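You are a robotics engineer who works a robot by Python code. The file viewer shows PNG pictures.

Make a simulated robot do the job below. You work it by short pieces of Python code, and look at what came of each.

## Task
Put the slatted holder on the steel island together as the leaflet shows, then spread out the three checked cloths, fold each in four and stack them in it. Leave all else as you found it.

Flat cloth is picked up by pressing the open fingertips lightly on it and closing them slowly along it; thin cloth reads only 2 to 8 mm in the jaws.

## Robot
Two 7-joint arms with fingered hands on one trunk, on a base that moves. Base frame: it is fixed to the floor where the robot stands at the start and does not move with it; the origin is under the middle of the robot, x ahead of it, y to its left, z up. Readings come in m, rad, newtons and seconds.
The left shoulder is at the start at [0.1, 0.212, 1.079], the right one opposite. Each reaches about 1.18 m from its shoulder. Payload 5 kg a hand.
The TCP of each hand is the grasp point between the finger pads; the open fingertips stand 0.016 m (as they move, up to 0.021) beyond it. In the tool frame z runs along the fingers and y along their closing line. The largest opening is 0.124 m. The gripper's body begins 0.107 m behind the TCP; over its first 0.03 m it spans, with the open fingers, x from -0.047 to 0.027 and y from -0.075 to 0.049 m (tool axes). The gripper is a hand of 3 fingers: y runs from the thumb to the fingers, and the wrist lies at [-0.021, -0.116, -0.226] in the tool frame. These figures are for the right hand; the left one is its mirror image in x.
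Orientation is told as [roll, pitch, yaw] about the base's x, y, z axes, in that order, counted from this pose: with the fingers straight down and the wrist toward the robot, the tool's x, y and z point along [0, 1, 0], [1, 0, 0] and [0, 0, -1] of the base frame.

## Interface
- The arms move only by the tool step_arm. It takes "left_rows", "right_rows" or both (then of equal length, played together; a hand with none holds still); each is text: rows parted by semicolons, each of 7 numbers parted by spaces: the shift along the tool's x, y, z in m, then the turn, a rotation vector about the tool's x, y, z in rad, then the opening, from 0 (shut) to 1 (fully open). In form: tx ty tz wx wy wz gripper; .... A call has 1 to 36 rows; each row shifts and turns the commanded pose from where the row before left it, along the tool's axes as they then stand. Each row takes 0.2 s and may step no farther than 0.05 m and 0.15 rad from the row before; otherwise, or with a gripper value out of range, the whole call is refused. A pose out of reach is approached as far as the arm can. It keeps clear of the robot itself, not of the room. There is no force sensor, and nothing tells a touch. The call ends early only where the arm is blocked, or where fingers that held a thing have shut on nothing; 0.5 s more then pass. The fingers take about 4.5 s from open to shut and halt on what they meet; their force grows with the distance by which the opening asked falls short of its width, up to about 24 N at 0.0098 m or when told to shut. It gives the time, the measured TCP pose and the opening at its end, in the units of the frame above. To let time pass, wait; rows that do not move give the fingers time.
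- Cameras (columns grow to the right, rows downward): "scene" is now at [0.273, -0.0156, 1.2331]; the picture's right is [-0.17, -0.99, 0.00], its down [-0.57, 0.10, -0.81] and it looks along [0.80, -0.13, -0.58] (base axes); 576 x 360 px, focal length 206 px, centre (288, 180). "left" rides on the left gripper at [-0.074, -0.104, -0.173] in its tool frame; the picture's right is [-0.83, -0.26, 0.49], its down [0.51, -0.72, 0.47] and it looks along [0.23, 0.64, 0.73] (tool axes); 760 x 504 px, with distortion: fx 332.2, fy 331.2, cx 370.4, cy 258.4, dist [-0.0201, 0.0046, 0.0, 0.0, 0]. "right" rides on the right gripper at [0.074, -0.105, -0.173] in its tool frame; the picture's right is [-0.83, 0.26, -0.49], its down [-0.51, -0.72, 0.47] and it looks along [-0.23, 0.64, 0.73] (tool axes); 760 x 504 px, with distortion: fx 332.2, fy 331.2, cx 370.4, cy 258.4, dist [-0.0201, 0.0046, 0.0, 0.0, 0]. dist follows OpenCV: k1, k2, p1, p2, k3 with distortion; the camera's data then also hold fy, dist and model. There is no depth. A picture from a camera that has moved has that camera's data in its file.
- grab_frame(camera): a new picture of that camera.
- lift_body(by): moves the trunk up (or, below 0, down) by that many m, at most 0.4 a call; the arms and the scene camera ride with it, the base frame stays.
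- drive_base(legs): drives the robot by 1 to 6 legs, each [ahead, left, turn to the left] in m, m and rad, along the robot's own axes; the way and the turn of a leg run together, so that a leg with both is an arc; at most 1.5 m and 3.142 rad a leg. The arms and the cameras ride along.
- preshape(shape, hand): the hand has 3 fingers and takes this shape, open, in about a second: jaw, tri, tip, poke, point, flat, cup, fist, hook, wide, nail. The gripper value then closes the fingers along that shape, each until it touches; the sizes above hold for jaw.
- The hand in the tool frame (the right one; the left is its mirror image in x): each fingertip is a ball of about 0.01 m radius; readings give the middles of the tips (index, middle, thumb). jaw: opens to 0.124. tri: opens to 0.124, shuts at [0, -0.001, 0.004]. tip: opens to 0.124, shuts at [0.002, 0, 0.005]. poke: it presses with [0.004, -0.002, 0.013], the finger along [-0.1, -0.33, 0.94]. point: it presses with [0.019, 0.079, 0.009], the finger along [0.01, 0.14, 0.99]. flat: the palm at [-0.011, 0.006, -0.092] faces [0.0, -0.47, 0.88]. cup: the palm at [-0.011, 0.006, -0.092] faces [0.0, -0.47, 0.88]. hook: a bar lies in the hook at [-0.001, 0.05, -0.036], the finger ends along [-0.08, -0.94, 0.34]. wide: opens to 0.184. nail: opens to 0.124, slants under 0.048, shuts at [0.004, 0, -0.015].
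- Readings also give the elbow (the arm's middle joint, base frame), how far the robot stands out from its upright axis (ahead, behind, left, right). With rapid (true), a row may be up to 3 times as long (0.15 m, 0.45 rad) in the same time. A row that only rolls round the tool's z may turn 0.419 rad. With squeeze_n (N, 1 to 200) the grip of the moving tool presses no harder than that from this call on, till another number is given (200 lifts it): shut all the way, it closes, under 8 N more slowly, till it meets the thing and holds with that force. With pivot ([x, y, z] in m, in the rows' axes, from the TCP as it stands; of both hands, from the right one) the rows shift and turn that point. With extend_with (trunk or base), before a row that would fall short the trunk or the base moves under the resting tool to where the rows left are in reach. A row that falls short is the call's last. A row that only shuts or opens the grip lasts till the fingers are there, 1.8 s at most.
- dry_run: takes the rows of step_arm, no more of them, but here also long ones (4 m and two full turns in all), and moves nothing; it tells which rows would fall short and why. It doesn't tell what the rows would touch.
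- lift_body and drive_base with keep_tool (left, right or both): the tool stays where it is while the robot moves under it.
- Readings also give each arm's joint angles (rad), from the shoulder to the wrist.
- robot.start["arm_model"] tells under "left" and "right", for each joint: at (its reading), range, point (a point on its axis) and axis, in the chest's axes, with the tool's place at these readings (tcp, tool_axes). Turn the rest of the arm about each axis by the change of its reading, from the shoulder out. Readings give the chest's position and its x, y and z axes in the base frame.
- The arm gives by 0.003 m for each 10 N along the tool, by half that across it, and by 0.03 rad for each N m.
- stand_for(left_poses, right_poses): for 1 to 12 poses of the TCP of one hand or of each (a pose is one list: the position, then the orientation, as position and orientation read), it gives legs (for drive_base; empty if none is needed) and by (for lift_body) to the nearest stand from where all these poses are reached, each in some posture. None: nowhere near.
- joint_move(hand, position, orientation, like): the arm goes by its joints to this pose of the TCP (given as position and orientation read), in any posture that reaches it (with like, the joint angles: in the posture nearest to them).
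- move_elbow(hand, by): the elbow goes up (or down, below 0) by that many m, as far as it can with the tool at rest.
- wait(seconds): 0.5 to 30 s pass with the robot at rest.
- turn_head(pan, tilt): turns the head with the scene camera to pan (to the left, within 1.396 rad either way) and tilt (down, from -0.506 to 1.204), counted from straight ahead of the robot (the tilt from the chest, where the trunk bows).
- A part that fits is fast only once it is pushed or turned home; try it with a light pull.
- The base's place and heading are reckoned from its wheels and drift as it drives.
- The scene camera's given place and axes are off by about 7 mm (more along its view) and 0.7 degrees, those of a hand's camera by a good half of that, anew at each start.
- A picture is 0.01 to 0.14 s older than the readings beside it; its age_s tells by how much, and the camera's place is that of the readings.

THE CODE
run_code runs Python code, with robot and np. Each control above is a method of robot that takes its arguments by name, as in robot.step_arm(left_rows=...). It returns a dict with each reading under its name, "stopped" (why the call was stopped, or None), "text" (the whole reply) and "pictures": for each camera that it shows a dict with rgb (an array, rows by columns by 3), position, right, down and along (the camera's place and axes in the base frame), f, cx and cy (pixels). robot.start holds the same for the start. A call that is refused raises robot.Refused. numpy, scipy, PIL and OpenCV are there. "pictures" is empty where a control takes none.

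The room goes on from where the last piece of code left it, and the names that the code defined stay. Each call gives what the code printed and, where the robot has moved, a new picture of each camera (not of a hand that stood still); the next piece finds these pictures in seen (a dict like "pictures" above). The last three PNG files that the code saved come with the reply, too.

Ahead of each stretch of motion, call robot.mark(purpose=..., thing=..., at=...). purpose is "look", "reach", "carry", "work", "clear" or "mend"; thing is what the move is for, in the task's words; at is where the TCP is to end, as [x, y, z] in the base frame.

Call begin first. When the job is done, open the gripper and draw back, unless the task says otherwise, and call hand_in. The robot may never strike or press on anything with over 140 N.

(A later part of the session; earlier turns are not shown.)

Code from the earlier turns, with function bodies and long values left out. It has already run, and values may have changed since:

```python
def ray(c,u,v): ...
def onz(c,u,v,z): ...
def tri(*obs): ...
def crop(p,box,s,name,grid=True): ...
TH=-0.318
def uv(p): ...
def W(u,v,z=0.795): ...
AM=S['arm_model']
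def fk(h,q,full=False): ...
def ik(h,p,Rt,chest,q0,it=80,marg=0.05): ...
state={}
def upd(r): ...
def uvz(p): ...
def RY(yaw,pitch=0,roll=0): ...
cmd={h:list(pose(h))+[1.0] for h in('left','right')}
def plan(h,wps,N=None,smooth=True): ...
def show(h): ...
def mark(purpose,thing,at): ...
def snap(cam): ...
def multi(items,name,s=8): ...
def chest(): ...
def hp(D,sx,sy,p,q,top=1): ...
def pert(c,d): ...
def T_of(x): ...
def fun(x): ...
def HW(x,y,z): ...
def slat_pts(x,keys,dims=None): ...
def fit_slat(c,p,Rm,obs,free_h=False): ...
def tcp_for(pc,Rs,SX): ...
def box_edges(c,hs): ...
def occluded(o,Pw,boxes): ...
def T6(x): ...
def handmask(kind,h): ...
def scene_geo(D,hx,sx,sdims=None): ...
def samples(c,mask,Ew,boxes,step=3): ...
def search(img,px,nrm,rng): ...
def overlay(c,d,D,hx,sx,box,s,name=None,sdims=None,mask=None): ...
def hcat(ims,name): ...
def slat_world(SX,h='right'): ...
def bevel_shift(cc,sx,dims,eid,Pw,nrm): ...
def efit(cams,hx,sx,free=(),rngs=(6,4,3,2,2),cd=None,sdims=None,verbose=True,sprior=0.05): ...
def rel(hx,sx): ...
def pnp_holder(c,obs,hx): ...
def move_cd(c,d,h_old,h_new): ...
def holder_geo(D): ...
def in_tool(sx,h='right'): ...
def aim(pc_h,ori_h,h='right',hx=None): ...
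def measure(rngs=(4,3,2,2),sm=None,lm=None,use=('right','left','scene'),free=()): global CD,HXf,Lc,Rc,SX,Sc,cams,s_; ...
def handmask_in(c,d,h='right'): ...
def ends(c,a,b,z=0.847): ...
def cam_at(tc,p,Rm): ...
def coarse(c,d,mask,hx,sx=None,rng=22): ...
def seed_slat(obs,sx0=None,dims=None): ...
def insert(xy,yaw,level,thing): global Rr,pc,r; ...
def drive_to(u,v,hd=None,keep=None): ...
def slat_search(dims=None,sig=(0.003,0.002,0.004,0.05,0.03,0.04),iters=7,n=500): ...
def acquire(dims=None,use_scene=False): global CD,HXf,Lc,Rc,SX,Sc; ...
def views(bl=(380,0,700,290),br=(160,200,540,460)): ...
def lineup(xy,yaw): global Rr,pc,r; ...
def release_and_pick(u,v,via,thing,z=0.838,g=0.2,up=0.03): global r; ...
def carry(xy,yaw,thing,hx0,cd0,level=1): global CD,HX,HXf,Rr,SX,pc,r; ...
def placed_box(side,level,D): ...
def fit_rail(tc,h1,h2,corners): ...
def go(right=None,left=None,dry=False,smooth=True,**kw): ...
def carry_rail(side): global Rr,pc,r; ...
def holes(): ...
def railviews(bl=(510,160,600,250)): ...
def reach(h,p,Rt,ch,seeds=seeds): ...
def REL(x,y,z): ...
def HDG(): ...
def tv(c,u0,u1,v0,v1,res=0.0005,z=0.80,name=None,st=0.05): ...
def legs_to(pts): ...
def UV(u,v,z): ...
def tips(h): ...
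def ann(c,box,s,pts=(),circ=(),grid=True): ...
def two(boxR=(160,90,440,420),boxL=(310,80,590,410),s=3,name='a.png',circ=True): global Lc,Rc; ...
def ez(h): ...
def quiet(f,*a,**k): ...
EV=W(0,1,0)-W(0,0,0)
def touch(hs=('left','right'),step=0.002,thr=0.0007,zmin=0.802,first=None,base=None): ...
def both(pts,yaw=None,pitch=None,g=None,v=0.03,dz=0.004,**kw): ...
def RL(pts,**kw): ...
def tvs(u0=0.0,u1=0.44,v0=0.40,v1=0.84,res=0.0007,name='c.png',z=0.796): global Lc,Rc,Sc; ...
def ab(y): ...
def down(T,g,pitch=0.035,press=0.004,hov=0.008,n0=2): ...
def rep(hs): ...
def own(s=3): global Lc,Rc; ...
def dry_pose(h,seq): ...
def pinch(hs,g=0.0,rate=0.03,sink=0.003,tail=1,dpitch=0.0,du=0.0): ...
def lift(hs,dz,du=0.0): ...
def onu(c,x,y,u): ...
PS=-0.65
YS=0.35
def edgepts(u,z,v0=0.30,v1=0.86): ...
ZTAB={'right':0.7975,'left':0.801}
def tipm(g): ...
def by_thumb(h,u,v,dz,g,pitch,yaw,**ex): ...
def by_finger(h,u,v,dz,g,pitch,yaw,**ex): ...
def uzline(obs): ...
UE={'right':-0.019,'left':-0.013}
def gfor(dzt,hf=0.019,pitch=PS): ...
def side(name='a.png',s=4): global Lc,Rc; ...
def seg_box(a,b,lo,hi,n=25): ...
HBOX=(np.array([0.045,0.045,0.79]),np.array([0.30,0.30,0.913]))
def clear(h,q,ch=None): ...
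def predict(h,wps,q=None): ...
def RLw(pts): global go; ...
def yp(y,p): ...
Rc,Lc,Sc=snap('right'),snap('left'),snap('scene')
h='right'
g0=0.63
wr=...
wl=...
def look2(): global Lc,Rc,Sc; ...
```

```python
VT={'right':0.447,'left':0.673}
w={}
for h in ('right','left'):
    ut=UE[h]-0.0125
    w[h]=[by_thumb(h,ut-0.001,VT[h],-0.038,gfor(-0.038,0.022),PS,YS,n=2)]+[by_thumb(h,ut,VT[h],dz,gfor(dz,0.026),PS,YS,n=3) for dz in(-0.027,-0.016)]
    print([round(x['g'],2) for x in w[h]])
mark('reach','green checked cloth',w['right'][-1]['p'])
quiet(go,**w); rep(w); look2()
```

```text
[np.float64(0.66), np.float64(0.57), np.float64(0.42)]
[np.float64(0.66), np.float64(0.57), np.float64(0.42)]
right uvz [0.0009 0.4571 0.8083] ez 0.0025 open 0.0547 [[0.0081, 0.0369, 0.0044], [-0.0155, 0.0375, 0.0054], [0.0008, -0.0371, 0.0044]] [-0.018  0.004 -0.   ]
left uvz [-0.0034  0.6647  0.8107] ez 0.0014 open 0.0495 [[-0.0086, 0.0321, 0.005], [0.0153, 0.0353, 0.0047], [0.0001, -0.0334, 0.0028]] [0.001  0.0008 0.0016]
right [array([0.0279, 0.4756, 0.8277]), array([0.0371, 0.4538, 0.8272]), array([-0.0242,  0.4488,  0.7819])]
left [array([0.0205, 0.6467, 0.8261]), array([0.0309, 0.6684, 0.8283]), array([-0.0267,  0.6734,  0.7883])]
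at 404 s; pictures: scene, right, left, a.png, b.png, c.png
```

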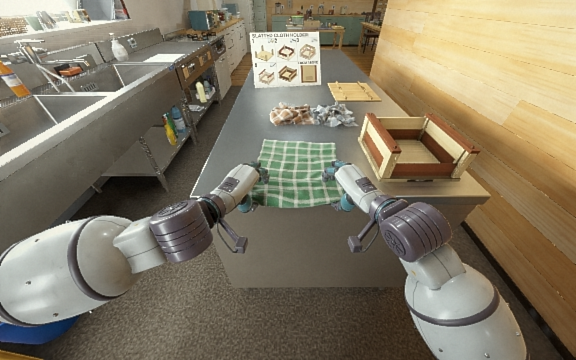

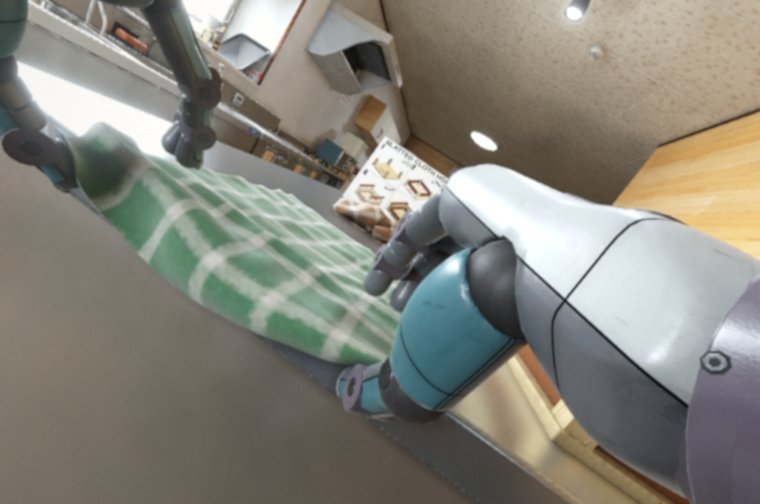

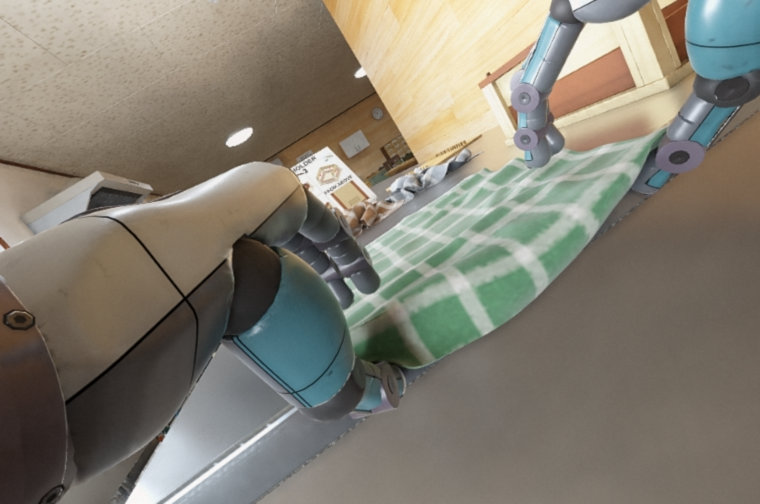

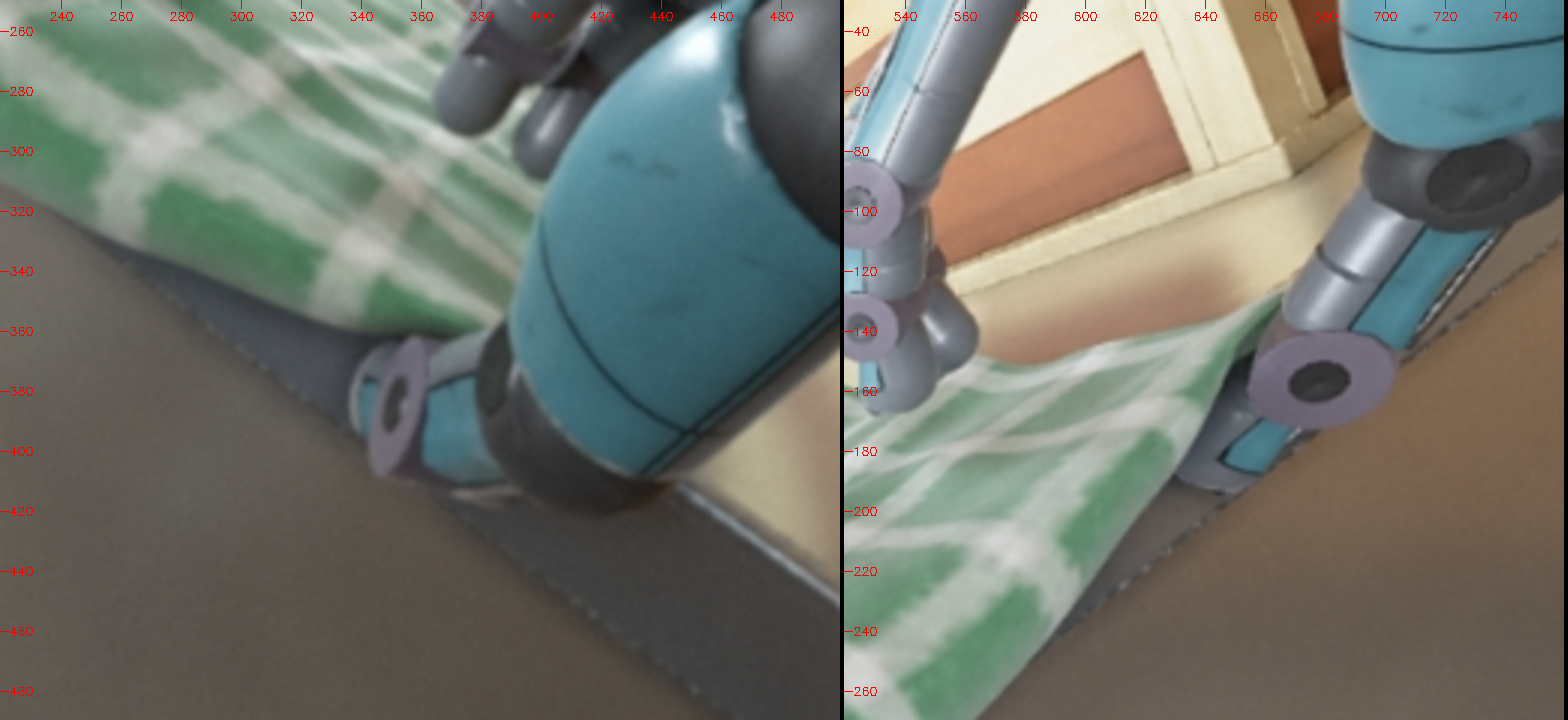

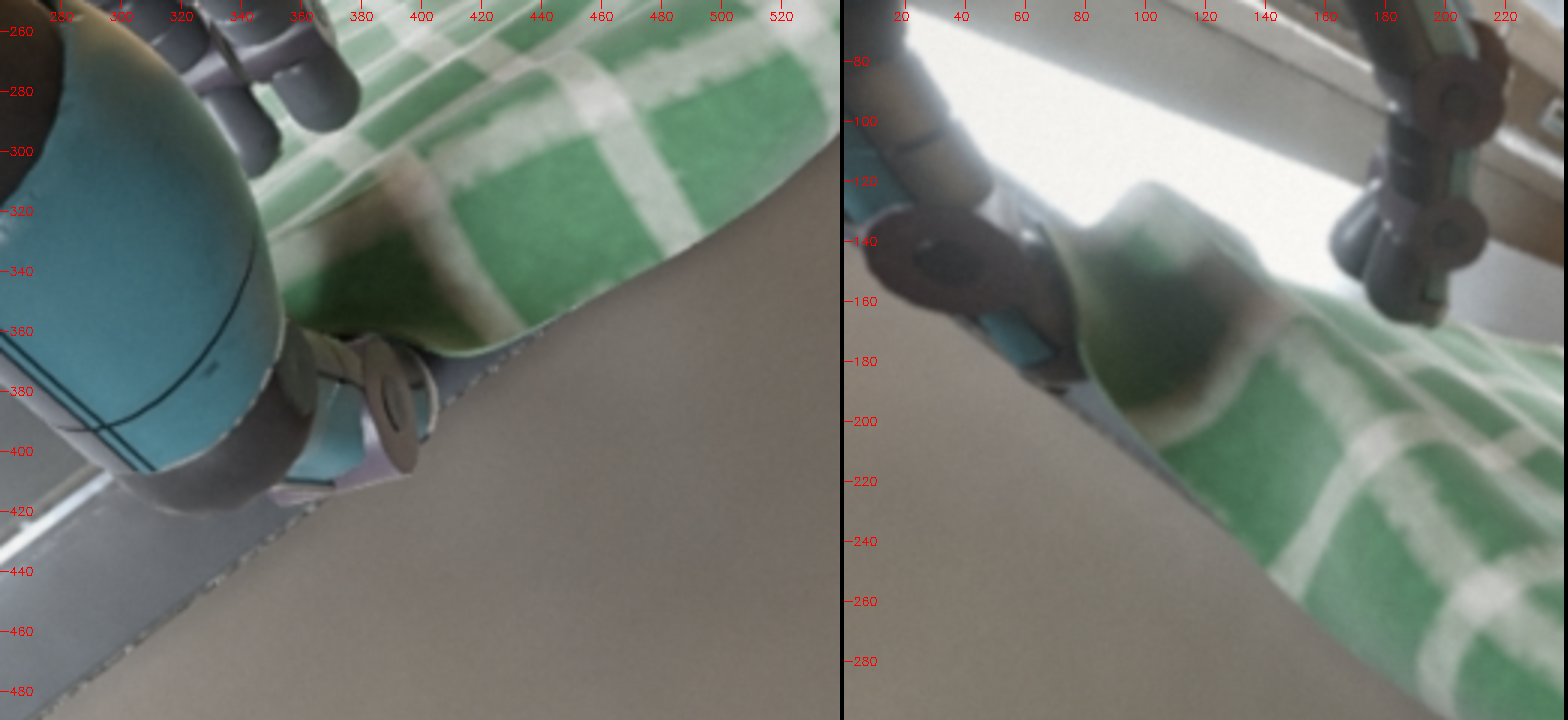

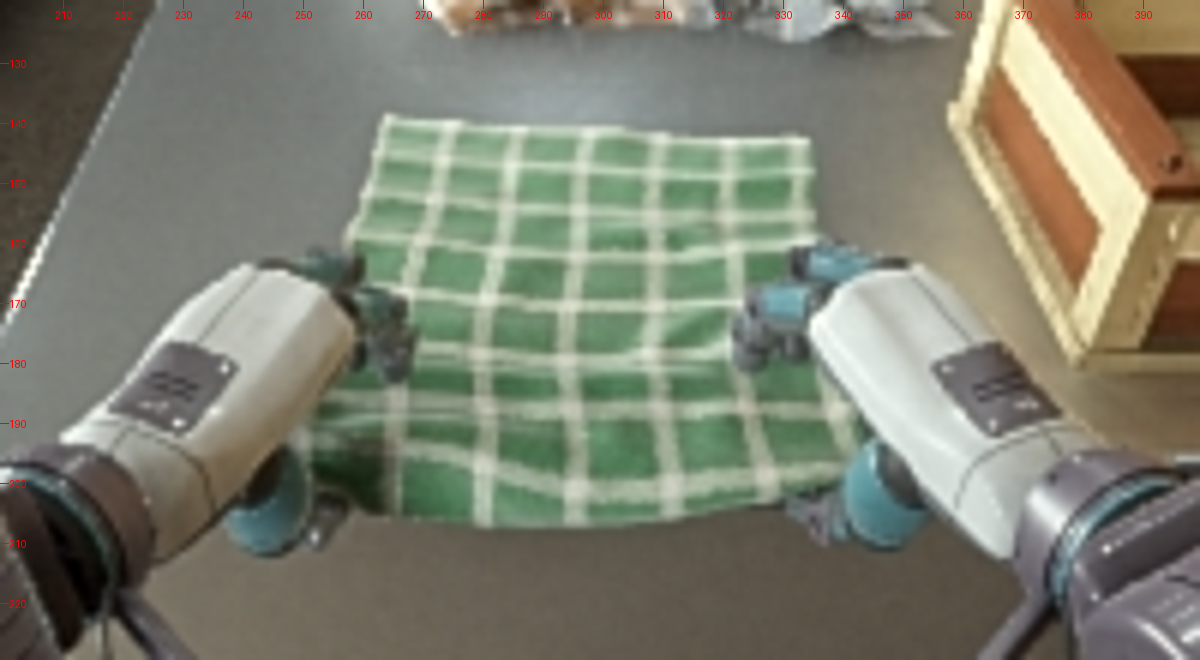

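```python
def scoop_close(VT,yaws={'right':YS,'left':YS}):
    w={}
    for h in VT:
        s=1 if h=='right' else -1; ue=UE[h]; ut=ue-0.0125; y=yaws[h]; sv=s*np.sin(y)/np.sin(YS)
        w[h]=[by_thumb(h,ut,VT[h],-0.009,gfor(-0.009,0.018),PS,y,n=4),
              by_thumb(h,ut,VT[h],-0.0105,gfor(-0.0105,0.0115),PS,y,n=3),
              by_finger(h,ue+0.008,VT[h]+sv*0.009,0.0112,0.11,-0.55,y,n=3),
              by_finger(h,ue+0.004,VT[h]+sv*0.006,0.013,0.0,-0.55,y,n=1),dict(n=4)]
    return w
w=scoop_close(VT)
for h in w: print([(uvz(x['p']),round(x['g'],2)) for x in w[h] if 'p' in x])
mark('reach','green checked cloth',w['right'][-2]['p'])
try: quiet(go,smooth=False,**w)
except RuntimeError as e: print(e)
rep(w); look2()
```

```text
[(array([-0.0058,  0.4529,  0.8053]), np.float64(0.22)), (array([-0.0089,  0.4518,  0.8013]), np.float64(0.15)), (array([-0.0174,  0.4502,  0.8042]), 0.11), (array([-0.016 ,  0.4492,  0.8095]), 0.0)]
[(array([-0.0093,  0.6671,  0.8088]), np.float64(0.22)), (array([-0.0124,  0.6682,  0.8048]), np.float64(0.15)), (array([-0.0209,  0.6698,  0.8077]), 0.11), (array([-0.0195,  0.6708,  0.813 ]), 0.0)]
right uvz [-0.019   0.4504  0.8119] ez 0.0024 open 0.0048 [[0.008, 0.01, 0.0037], [-0.0156, 0.007, 0.002], [0.0007, -0.0067, 0.0015]] [-0.022   0.0009  0.0017]
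left uvz [-0.0227  0.6712  0.8151] ez 0.0021 open 0.0023 [[-0.008, 0.0103, 0.0048], [0.0155, 0.0053, 0.0025], [-0.0011, -0.0096, 0.0014]] [-0.004  -0.004  -0.0017]
right [array([-0.0119,  0.4615,  0.8142]), array([-0.0071,  0.4382,  0.814 ]), array([-0.0238,  0.4495,  0.807 ])]
left [array([-0.0148,  0.6598,  0.8165]), array([-0.0119,  0.6837,  0.8157]), array([-0.03  ,  0.6727,  0.8089])]
at 408 s; pictures: scene, right, left, a.png, b.png, c.png
```

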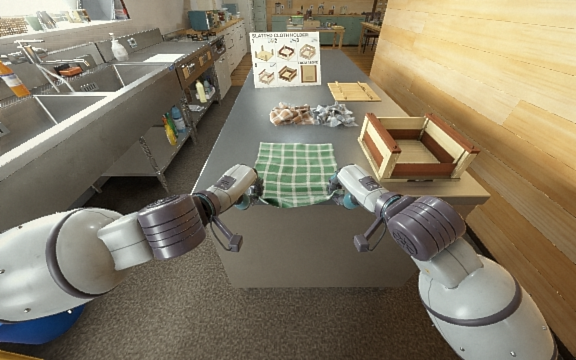

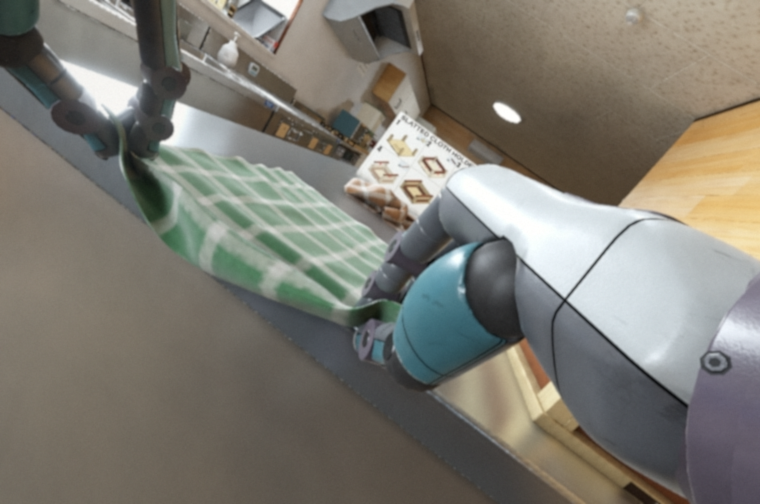

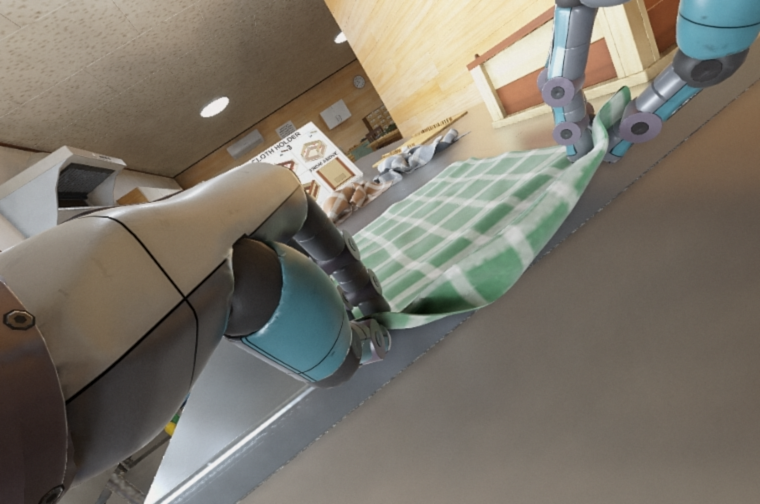

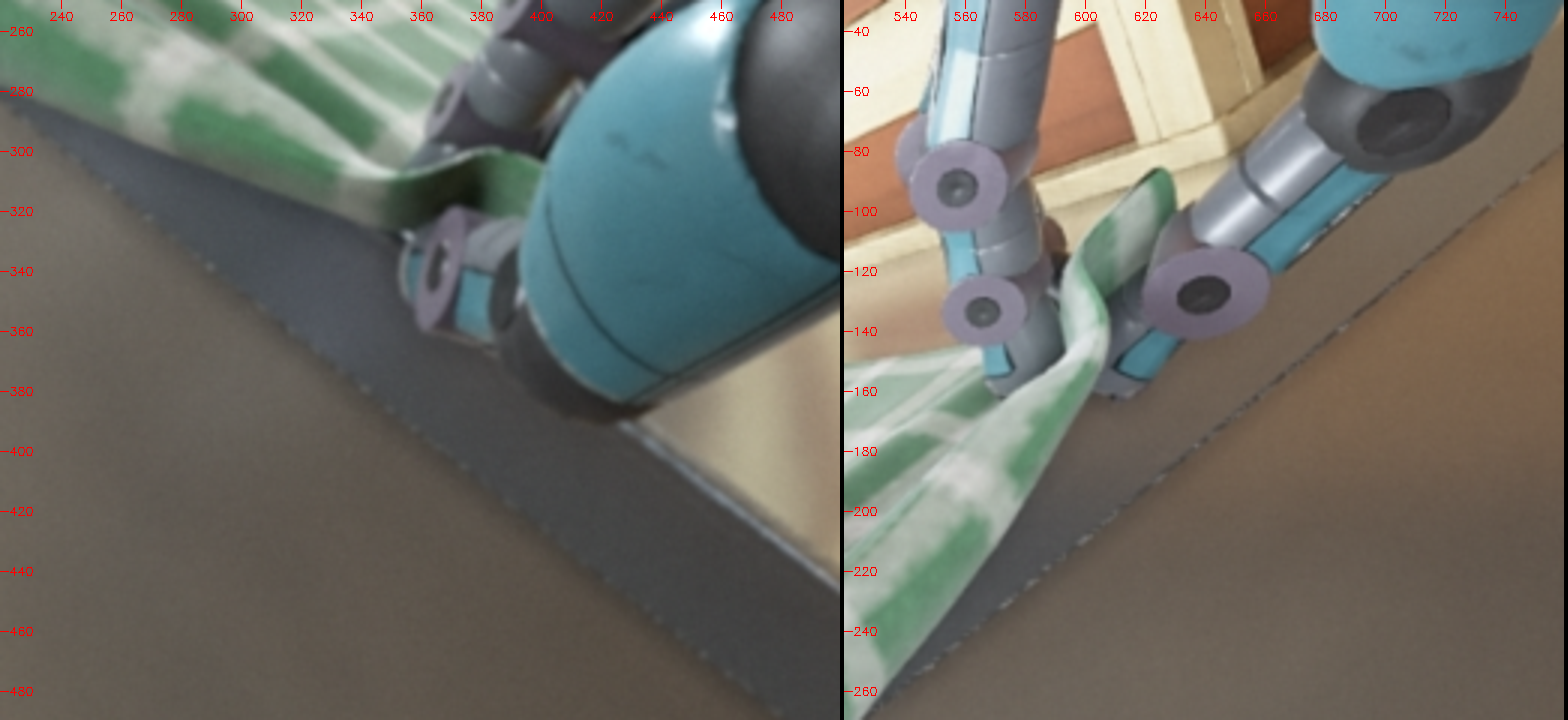

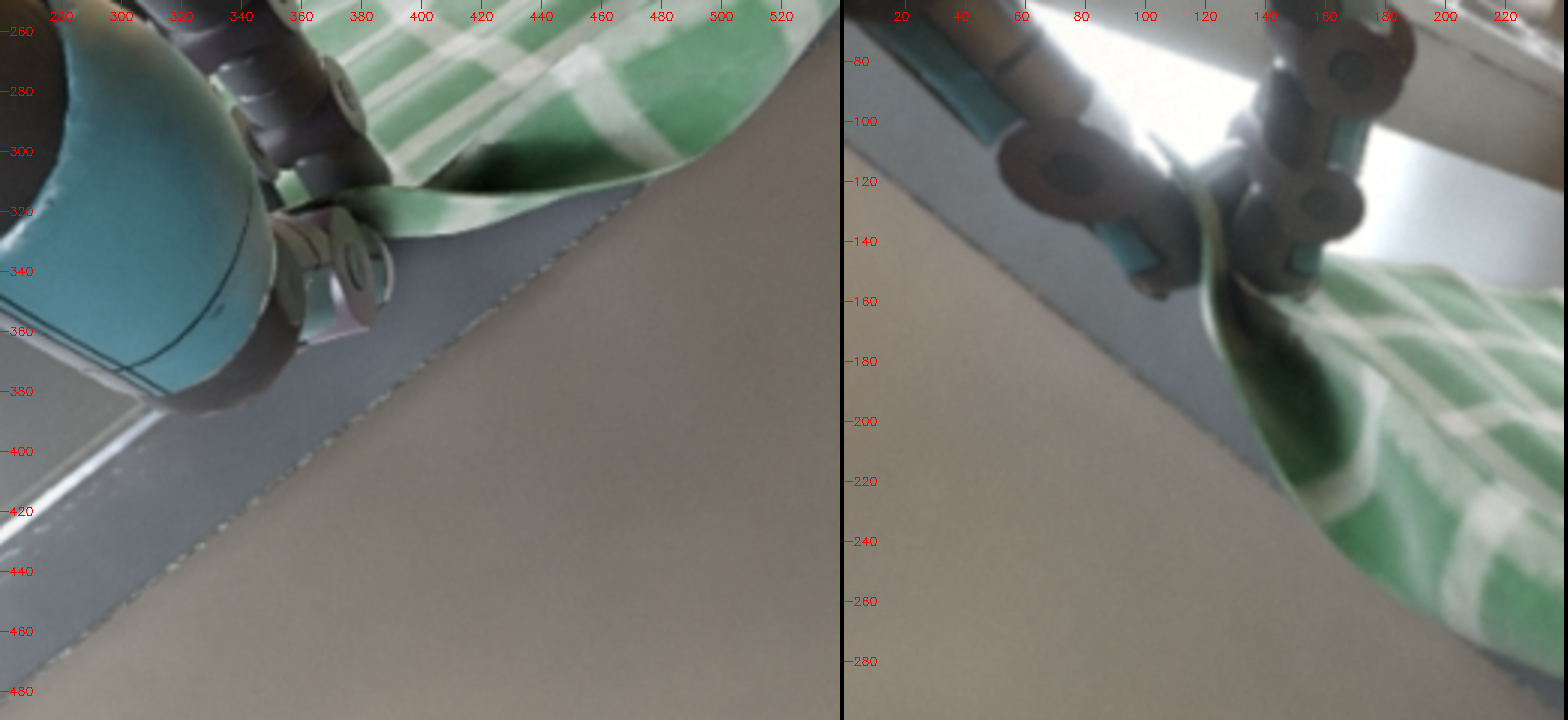

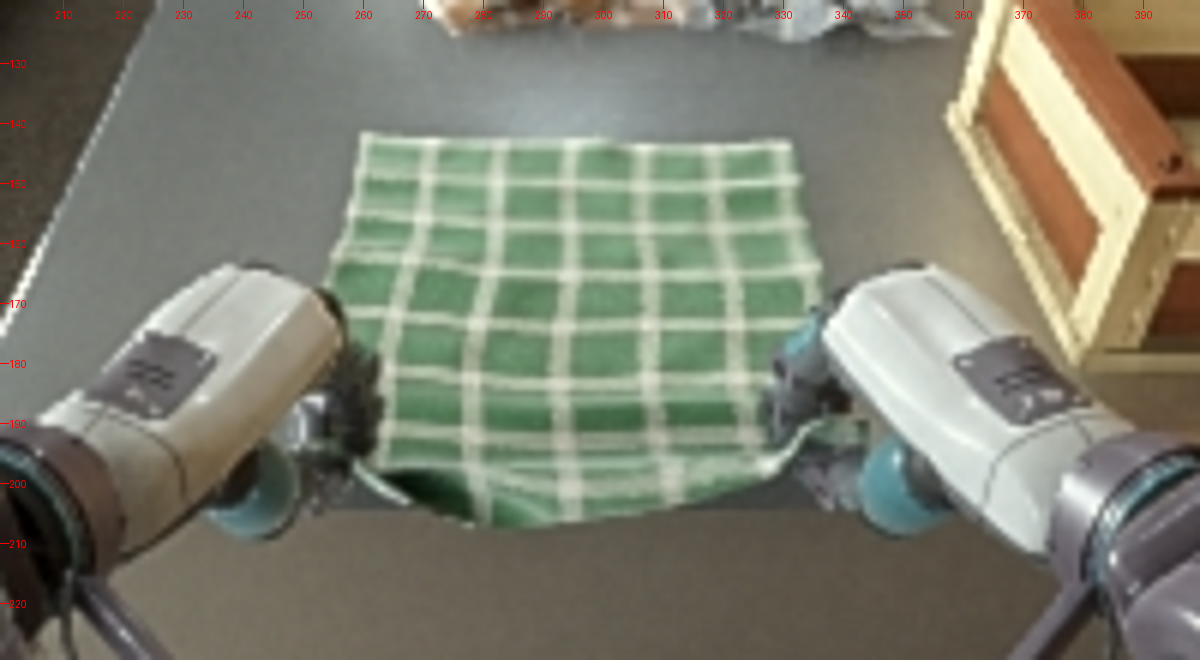

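```python
tv(Sc,-0.06,0.36,0.36,0.78,0.0005,z=0.798,name='a.png')
for x,y in((259.5,142),(331,143)): print(uvz(onz(Sc,x,y,0.799)))
def foldpath(u0,v0,u1,v1,p1=0.15,yaw=YS,z1=0.026,yaw1=None):
    """per hand dicts u0,v0,u1,v1"""
    prof=[(0.0,0.03),(0.145,0.062),(0.29,0.098),(0.436,0.127),(0.545,0.134),(0.69,0.113),(0.836,0.074),(0.945,0.042),(1.0,z1)]
    w={}
    for h in u0:
        s=1 if h=='right' else -1; D=u1[h]-u0[h]; w[h]=[]
        for k,(f,z) in enumerate(prof):
            zz=z if k in(0,len(prof)-1) else 0.012+(z-0.012)*D/0.275
            pit=-0.55+(p1+0.55)*min(1,f/0.8); y=yaw if yaw1 is None else yaw+(yaw1-yaw)*f
            fv=min(1,f*2)
            w[h].append(dict(p=W(u0[h]+f*D,v0[h]+(v1[h]-v0[h])*fv,ZTAB[h]+zz),R=RY(TH+s*y,pit),n=3 if k<7 else 2))
    return w
w=foldpath({'right':-0.016,'left':-0.0195},{'right':0.449,'left':0.671},{'right':0.255,'left':0.26},{'right':0.442,'left':0.678})
for h in w: predict(h,w[h])
go(dry=True,**w);
```

```text
[0.2846 0.6875 0.799 ]
[0.2768 0.4068 0.799 ]
right pred clear holder/table [-0.008  0.064] end elbow [-0.179   0.213   0.8906] q [ 1.7253  0.3662 -0.6711  1.2796 -2.3654  1.5371 -2.982 ] e 0.0001
left pred clear holder/table [0.38 0.14] end elbow [-0.1631  0.9788  0.9863] q [ 1.968   0.4807 -1.159   1.2542  1.0997 -1.3125  0.3532] e 0.0000
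25 every row is in reach
at 408 s; pictures: scene, a.png
```

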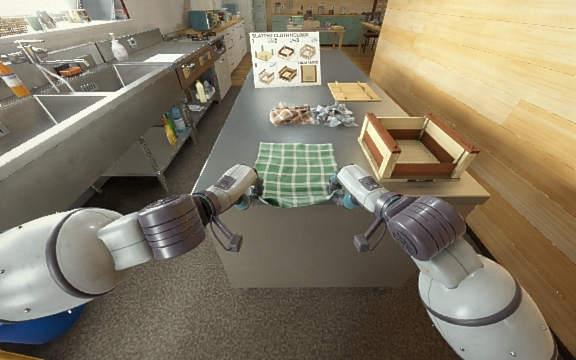

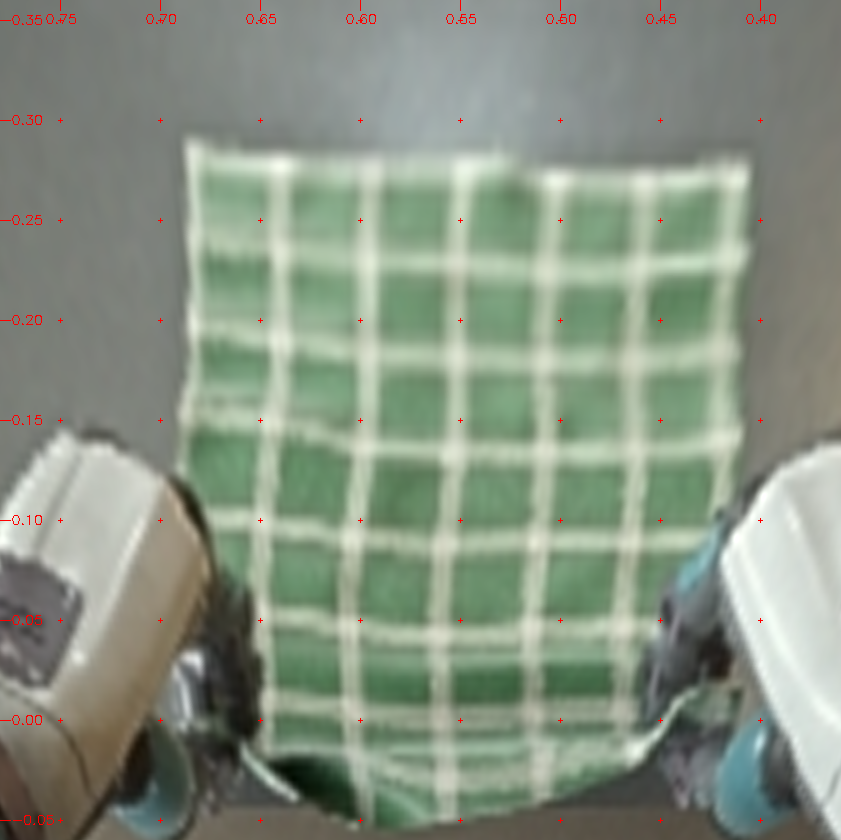

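```python
for h in ('right','left'): print(h,np.array(state[h+'_joint angles']),uvz(np.array(state[h+'_elbow'])))
print([j['range'] for j in robot.start['arm_model']['right']['joints']] if 'joints' in robot.start['arm_model']['right'] else robot.start['arm_model']['right'])
```

```text
right [ 0.82   0.572 -0.293  2.402 -2.815  1.112 -2.747] [-0.4868  0.1136  0.6829]
left [ 1.431  1.009 -1.079  2.41   0.14  -1.044  1.143] [-0.3795  1.1753  0.8919]
{'at': [1.63485, 1.12347, -0.45501, 2.28237, -1.9319, 1.79455, -2.29633], 'range': [[-1.15192, 2.96706], [-0.40143, 2.56563], [-2.56563, 2.56563], [0.03491, 2.51327], [-2.86234, 2.86234], [-2.00713, 2.00713], [-3.00197, 3.00197]], 'point': [[0.02, -0.128, 0.0], [0.02, -0.2117, 0.0], [0.082, -0.3411, 0.004], [0.2387, -0.6362, 0.0463], [0.2547, -0.5527, 0.1648], [0.2469, -0.3327, 0.369], [0.2995, -0.3327, 0.3531]], 'axis': [[0.0, -1.0, 0.0], [0.064, 0.0, -0.9979], [0.4317, -0.9016, 0.0277], [-0.8363, -0.3886, 0.3868], [-0.026, 0.7327, 0.68], [-0.2168, 0.6599, -0.7194], [0.9573, -0.0006, -0.2891]], 'slides': [False, False, False, False, False, False, False], 'tcp': [0.4735, -0.3117, 0.2553], 'tool_axes': [[-0.0008, 1.0, -0.0048], [0.807, 0.0035, 0.5906], [0.5906, -0.0034, -0.807]], 'ax': array([[ 0.    , -1.    ,  0.    ],
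       [ 0.064 ,  0.    , -0.9979],
       [ 0.4317, -0.9016,  0.0277],
       [-0.8363, -0.3886,  0.3868],
       [-0.026 ,  0.7327,  0.68  ],
       [-0.2168,  0.6599, -0.7194],
       [ 0.9573, -0.0006, -0.2891]]), 'pt': array([[ 0.02  , -0.128 ,  0.    ],
       [ 0.02  , -0.2117,  0.    ],
       [ 0.082 , -0.3411,  0.004 ],
       [ 0.2387, -0.6362,  0.0463],
       [ 0.2547, -0.5527,  0.1648],
       [ 0.2469, -0.3327,  0.369 ],
       [ 0.2995, -0.3327,  0.3531]])}
at 408 s; pictures: none, as the robot has not moved
```

```python
def elbow_sim(h,dz,q=None):
    q=np.array(state[h+'_joint angles']) if q is None else q.copy(); cp,cR=chest()
    p0,R0,pts,axs=fk(h,q,True); P=cR@p0+cp; Rw=cR@R0; z0=(cR@pts[3]+cp)[2]; rg=np.array(AM[h]['range'])
    for k in range(300):
        pp,RR,pts,axs=fk(h,q,True); z=(cR@pts[3]+cp)[2]
        if (z-z0-dz)*np.sign(dz)>=0: break
        J=np.r_[np.cross(axs,pp-pts).T,axs.T]; n=np.linalg.svd(J)[2][-1]
        z2=(cR@fk(h,q+0.01*n,True)[2][3]+cp)[2]
        if (z2-z)*dz<0: n=-n
        q2=q+0.02*n
        if (q2<rg[:,0]+0.01).any() or (q2>rg[:,1]-0.01).any(): print('limit'); break
        q,e,el=ik(h,P,Rw,(cp,cR),q2,marg=0.0)
    print('elbow',uvz(cR@fk(h,q,True)[2][3]+cp),q); return q
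for dz in (0.1,0.2,0.3):
    q=elbow_sim('right',dz); predict('right',w['right'],q)
```

```text
limit
elbow [-0.4718  0.059   0.728 ] [ 0.8884  0.7209 -0.4121  2.402  -2.8505  1.0603 -2.5645]
right pred clear holder/table [-0.007  0.066] end elbow [-0.1788  0.21    0.8934] q [ 1.7318  0.3736 -0.6871  1.2792 -2.3524  1.5298 -2.9751] e 0.0000
limit
elbow [-0.4718  0.059   0.728 ] [ 0.8884  0.7209 -0.4121  2.402  -2.8505  1.0603 -2.5645]
right pred clear holder/table [-0.007  0.066] end elbow [-0.1788  0.21    0.8934] q [ 1.7318  0.3736 -0.6871  1.2792 -2.3524  1.5298 -2.9751] e 0.0000
limit
elbow [-0.4718  0.059   0.728 ] [ 0.8884  0.7209 -0.4121  2.402  -2.8505  1.0603 -2.5645]
right pred clear holder/table [-0.007  0.066] end elbow [-0.1788  0.21    0.8934] q [ 1.7318  0.3736 -0.6871  1.2792 -2.3524  1.5298 -2.9751] e 0.0000
at 408 s; pictures: none, as the robot has not moved
```

```python
def trace(h,wps,q=None,every=2):
    q=np.array(state[h+'_joint angles']) if q is None else q; cp,cR=chest()
    for k,(p,Rm,g) in enumerate(plan(h,wps)[1:]):
        q,e,el=ik(h,p,Rm,chest(),q,marg=0.02)
        P=fk(h,q,True)[2]@cR.T+cp
        if k%every==0: print(k,uvz(p).round(3),[round(seg_box(P[i],P[j],*HBOX),3) for i,j in((3,4),(4,5),(5,6))],'el',uvz(el).round(2),'wr',uvz(P[5]).round(2),q.round(2))
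    return q
trace('right',w['right'])
for y1,p1 in((0.1,0.15),(0.0,0.15),(0.1,0.0)):
    w2=foldpath({'right':-0.016},{'right':0.449},{'right':0.255},{'right':0.438},p1=p1,yaw1=y1); predict('right',w2['right'])
```

```text
0 [-0.016  0.449  0.816] [np.float64(0.417), np.float64(0.265), np.float64(0.222)] el [-0.48  0.11  0.69] wr [-0.21  0.35  0.95] [ 0.85  0.58 -0.3   2.4  -2.79  1.15 -2.75]
2 [-0.013  0.449  0.829] [np.float64(0.407), np.float64(0.264), np.float64(0.22)] el [-0.46  0.11  0.69] wr [-0.21  0.35  0.96] [ 0.88  0.58 -0.29  2.4  -2.77  1.17 -2.74]
4 [0.01  0.448 0.848] [np.float64(0.358), np.float64(0.242), np.float64(0.198)] el [-0.41  0.12  0.71] wr [-0.17  0.36  1.  ] [ 1.02  0.57 -0.32  2.34 -2.69  1.31 -2.75]
6 [0.036 0.446 0.871] [np.float64(0.31), np.float64(0.223), np.float64(0.184)] el [-0.36  0.12  0.74] wr [-0.14  0.36  1.04] [ 1.16  0.55 -0.35  2.26 -2.6   1.43 -2.75]
8 [0.063 0.445 0.894] [np.float64(0.266), np.float64(0.203), np.float64(0.182)] el [-0.31  0.13  0.76] wr [-0.1   0.36  1.08] [ 1.29  0.53 -0.37  2.16 -2.53  1.54 -2.77]
10 [0.089 0.444 0.913] [np.float64(0.226), np.float64(0.184), np.float64(0.19)] el [-0.27  0.15  0.79] wr [-0.05  0.37  1.11] [ 1.41  0.5  -0.4   2.05 -2.48  1.62 -2.79]
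12 [0.112 0.443 0.925] [np.float64(0.196), np.float64(0.167), np.float64(0.202)] el [-0.25  0.16  0.82] wr [-0.02  0.37  1.13] [ 1.49  0.47 -0.42  1.94 -2.45  1.68 -2.81]
14 [0.133 0.442 0.927] [np.float64(0.174), np.float64(0.151), np.float64(0.209)] el [-0.23  0.17  0.84] wr [0.02 0.38 1.14] [ 1.55  0.45 -0.45  1.84 -2.43  1.71 -2.84]
16 [0.158 0.442 0.916] [np.float64(0.15), np.float64(0.13), np.float64(0.208)] el [-0.21  0.19  0.85] wr [0.06 0.38 1.14] [ 1.61  0.42 -0.48  1.72 -2.42  1.73 -2.87]
18 [0.184 0.442 0.896] [np.float64(0.13), np.float64(0.109), np.float64(0.198)] el [-0.2   0.2   0.86] wr [0.1  0.39 1.13] [ 1.65  0.39 -0.51  1.58 -2.42  1.73 -2.92]
20 [0.211 0.442 0.87 ] [np.float64(0.111), np.float64(0.087), np.float64(0.181)] el [-0.19  0.22  0.87] wr [0.14 0.39 1.11] [ 1.68  0.35 -0.54  1.45 -2.42  1.71 -2.96]
22 [0.238 0.442 0.841] [np.float64(0.1), np.float64(0.07), np.float64(0.158)] el [-0.18  0.22  0.88] wr [0.17 0.39 1.08] [ 1.7   0.35 -0.6   1.35 -2.4   1.61 -2.98]
24 [0.255 0.442 0.824] [np.float64(0.094), np.float64(0.062), np.float64(0.145)] el [-0.18  0.21  0.89] wr [0.19 0.39 1.06] [ 1.73  0.37 -0.67  1.28 -2.37  1.54 -2.98]
right pred clear holder/table [-0.014  0.045] end elbow [-0.1823  0.2455  0.8619] q [ 1.6613  0.2872 -0.5371  1.3153 -2.6077  1.6405 -2.8108] e 0.0000
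right pred clear holder/table [-0.011  0.043] end elbow [-0.1824  0.2528  0.858 ] q [ 1.6537  0.2708 -0.5254  1.3233 -2.6718  1.669  -2.7261] e 0.0000
right pred clear holder/table [-0.012  0.035] end elbow [-0.2035  0.2317  0.8325] q [ 1.582   0.3156 -0.5126  1.4458 -2.671   1.5429 -2.786 ] e 0.0000
at 408 s; pictures: none, as the robot has not moved
```

```python
U0={'right':-0.016,'left':-0.0195}; V0={'right':0.449,'left':0.671}; U1={'right':0.258,'left':0.266}; V1={'right':0.438,'left':0.674}
w=foldpath(U0,V0,U1,V1)
q=predict('right',w['right'][:5])
c0=list(cmd['right']); cmd['right']=[w['right'][4]['p'],w['right'][4]['R'],0.0]
for dz in (0.1,0.2):
    q2=elbow_sim('right',dz,q); predict('right',w['right'][5:],q2)
cmd['right']=c0
print(robot.start['text'][:1500] if 'text' in robot.start else robot.start.keys())
```

```text
right pred clear holder/table [0.083 0.1  ] end elbow [-0.2268  0.169   0.8384] q [ 1.5593  0.4507 -0.443   1.8406 -2.4201  1.7131 -2.8411] e 0.0000
elbow [-0.2372  0.0744  0.9403] [ 1.7801  0.703  -0.8295  1.8406 -2.1824  1.4619 -2.6176]
right pred clear holder/table [0.017 0.102] end elbow [-0.1762  0.1711  0.9428] q [ 1.8502  0.4735 -0.9417  1.2675 -2.1602  1.4048 -2.8857] e 0.0000
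elbow [-0.2482  0.0338  1.0406] [ 2.07    0.8287 -1.237   1.8406 -2.0313  1.2366 -2.4808]
right pred clear holder/table [0.057 0.158] end elbow [-0.1739  0.1408  1.0173] q [ 2.0462  0.5549 -1.3128  1.2675 -1.9211  1.2228 -2.7903] e 0.0000
t: 0.0
left_position: [0.5968, 0.2615, 0.9553]
left_orientation: [0.002, -0.005, 0.002]
left_opening: 0.1237
left_shape: jaw
left_fingertips: [[-0.0091, 0.0711, 0.0033], [0.0165, 0.0722, 0.005], [0.0006, -0.0714, 0.0026]]
left_joint angles: [1.504, 1.035, -0.452, 2.407, 1.07, -1.831, 0.951]
left_elbow: [0.3178, 0.615, 0.937]
right_position: [0.6168, -0.3116, 1.0146]
right_orientation: [-0.004, 0.005, 0.004]
right_opening: 0.1237
right_shape: jaw
right_fingertips: [[0.0086, 0.0711, 0.0043], [-0.016, 0.0722, 0.0055], [0.0, -0.0719, 0.0021]]
right_joint angles: [1.635, 1.124, -0.456, 2.283, -1.932, 1.794, -2.297]
right_elbow: [0.304, -0.6361, 0.987]
trunk travel left (down, up): [-0.268, 0.296]
robot x, y, heading: [-0.0029, -0.0014, 0.003]
stands out: [0.72, 0.3, 0.71, 0.73]
chest position: [0.0845, -0.0, 1.0913]
chest axes: [[0.8038, 0.0, -0.5949], [0.0, 1.0, 0.0], [0.5949, 0.0, 0.8038]]
head pan, tilt: [-0.166, 0.621]
at 408 s; pictures: none, as the robot has not moved
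```

```python
mark('work','green checked cloth',w['right'][-1]['p'])
try: quiet(go,right=w['right'][:5],left=w['left'][:5])
except RuntimeError as e: print(e)
rep(w); Rc,Lc,Sc=snap('right'),snap('left'),snap('scene'); crop(Sc,(200,100,400,220),6,'c.png')
```

```text
right uvz [0.1277 0.44   0.9365] ez 0.0054 open 0.0 [[0.0086, 0.0102, 0.0064], [-0.015, 0.0049, 0.0036], [0.0007, -0.0073, 0.0019]] [-0.0209  0.007  -0.0001]
left uvz [0.1325 0.6724 0.9432] ez 0.0035 open 0.0 [[-0.0098, 0.0099, 0.0049], [0.0152, 0.0055, 0.0025], [-0.0012, -0.0076, 0.0022]] [ 0.0011 -0.0034  0.006 ]
at 412 s; pictures: scene, right, left, c.png
```

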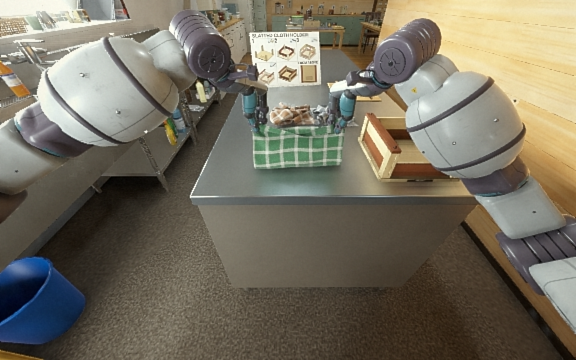

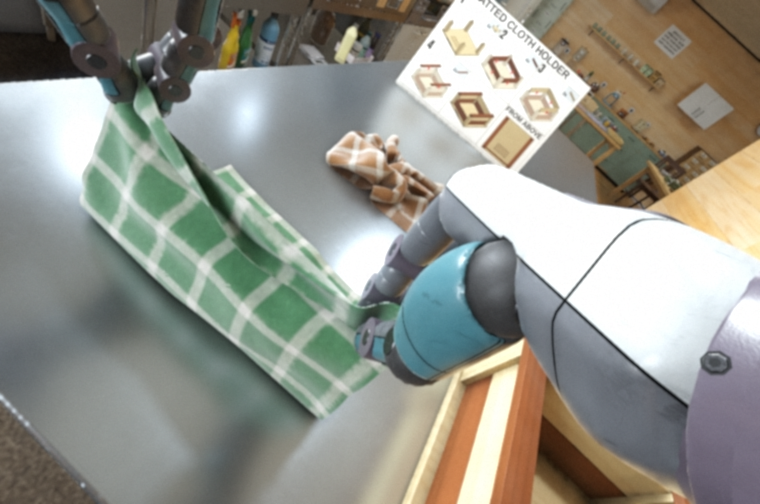

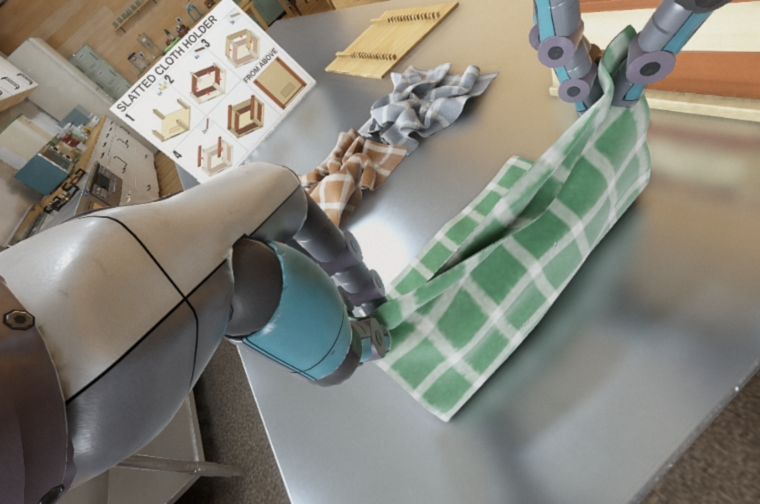

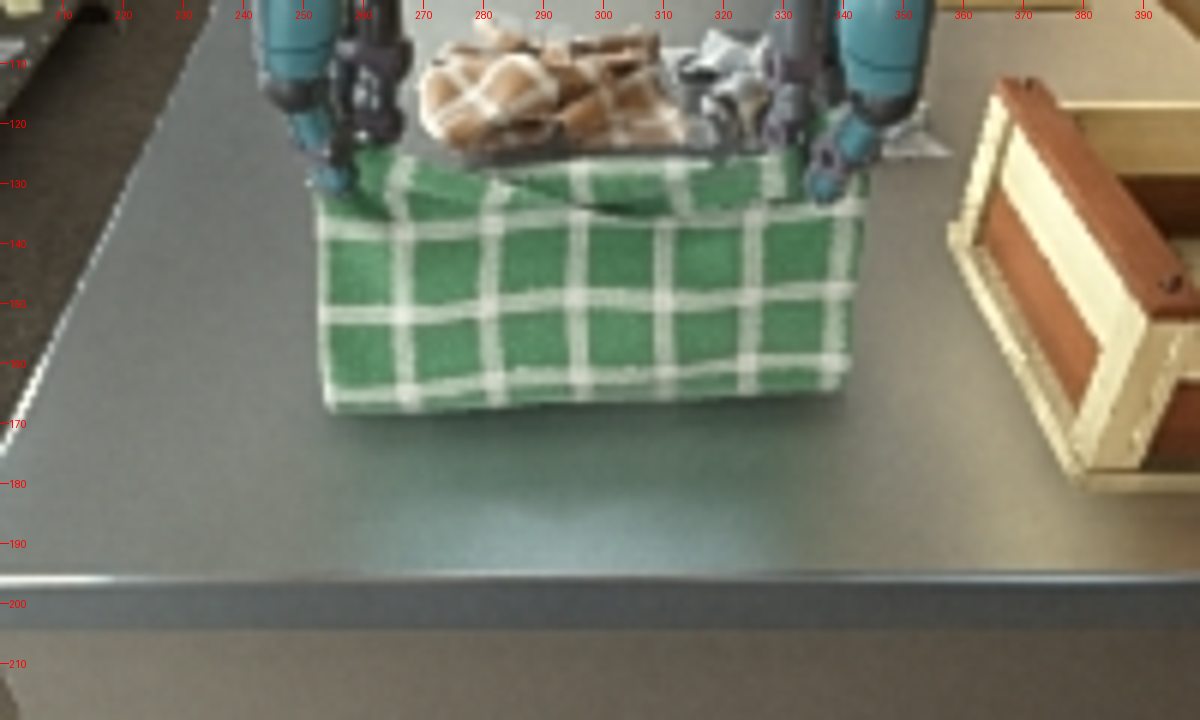

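```python
hcat([ann(Rc,(70,40,290,240),4),ann(Lc,(480,10,680,210),4)],'a.png')
print('far-left',uvz(onz(Rc,231,165,0.799)),'far-right',uvz(onz(Lc,514,156,0.8025)))
print(np.array(state['right_joint angles']),uvz(np.array(state['right_elbow'])))
predict('right',w['right'][5:])
q2=elbow_sim('right',0.17); predict('right',w['right'][5:],q2);
```

```text
far-left [0.2658 0.6847 0.799 ] far-right [0.2691 0.4159 0.8025]
[ 1.649  0.6   -0.623  1.868 -2.288  1.58  -2.698] [-0.2344  0.1104  0.886 ]
right pred clear holder/table [-0.001  0.076] end elbow [-0.1775  0.1969  0.9078] q [ 1.765   0.4066 -0.7579  1.2689 -2.2936  1.4923 -2.9528] e 0.0000
elbow [-0.2537  0.0266  1.0559] [ 2.1181  0.8511 -1.2972  1.868  -2.0224  1.1937 -2.4411]
right pred clear holder/table [0.063 0.167] end elbow [-0.1734  0.1381  1.0299] q [ 2.0804  0.5622 -1.3741  1.2689 -1.884   1.1924 -2.7783] e 0.0000
at 412 s; pictures: a.png
```

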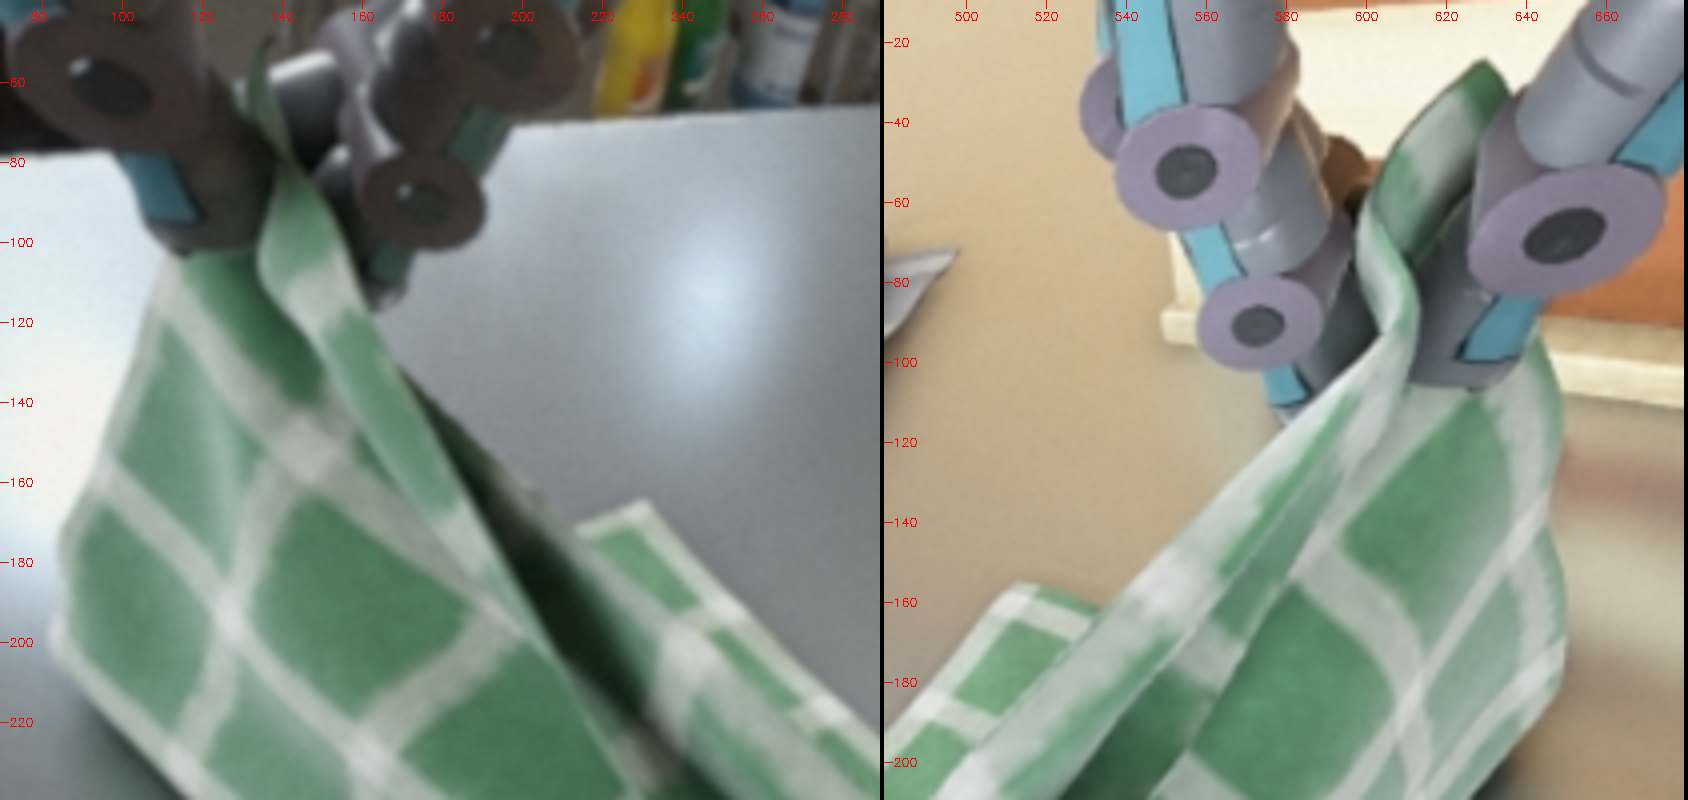

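```python
r_=upd(robot.move_elbow(hand='right',by=0.17)); print(np.array(state['right_joint angles']),uvz(np.array(state['right_elbow'])))
U1={'right':0.246,'left':0.246}; V1={'right':0.437,'left':0.679}
w=foldpath(U0,V0,U1,V1,z1=0.03)
q=predict('right',w['right'][5:]); rep(w)
r_=go(right=w['right'][5:],left=w['left'][5:],dry=True)
```

```text
[ 2.1    0.845 -1.272  1.864 -2.033  1.213 -2.449] [-0.2526  0.0286  1.0511]
right pred clear holder/table [0.065 0.167] end elbow [-0.1792  0.1295  1.026 ] q [ 2.0668  0.5827 -1.3493  1.3161 -1.9024  1.2147 -2.7581] e 0.0000
right uvz [0.1286 0.4396 0.937 ] ez 0.0059 open 0.0 [[0.0086, 0.0102, 0.0064], [-0.015, 0.0049, 0.0036], [0.0007, -0.0073, 0.0019]] [-0.0189  0.0025  0.006 ]
left uvz [0.1321 0.6727 0.9434] ez 0.0037 open 0.0 [[-0.0101, 0.0097, 0.0062], [0.0152, 0.0055, 0.0025], [-0.0009, -0.0088, 0.002]] [-0.0009 -0.0043  0.004 ]
10 every row is in reach
at 414 s; pictures: scene
```

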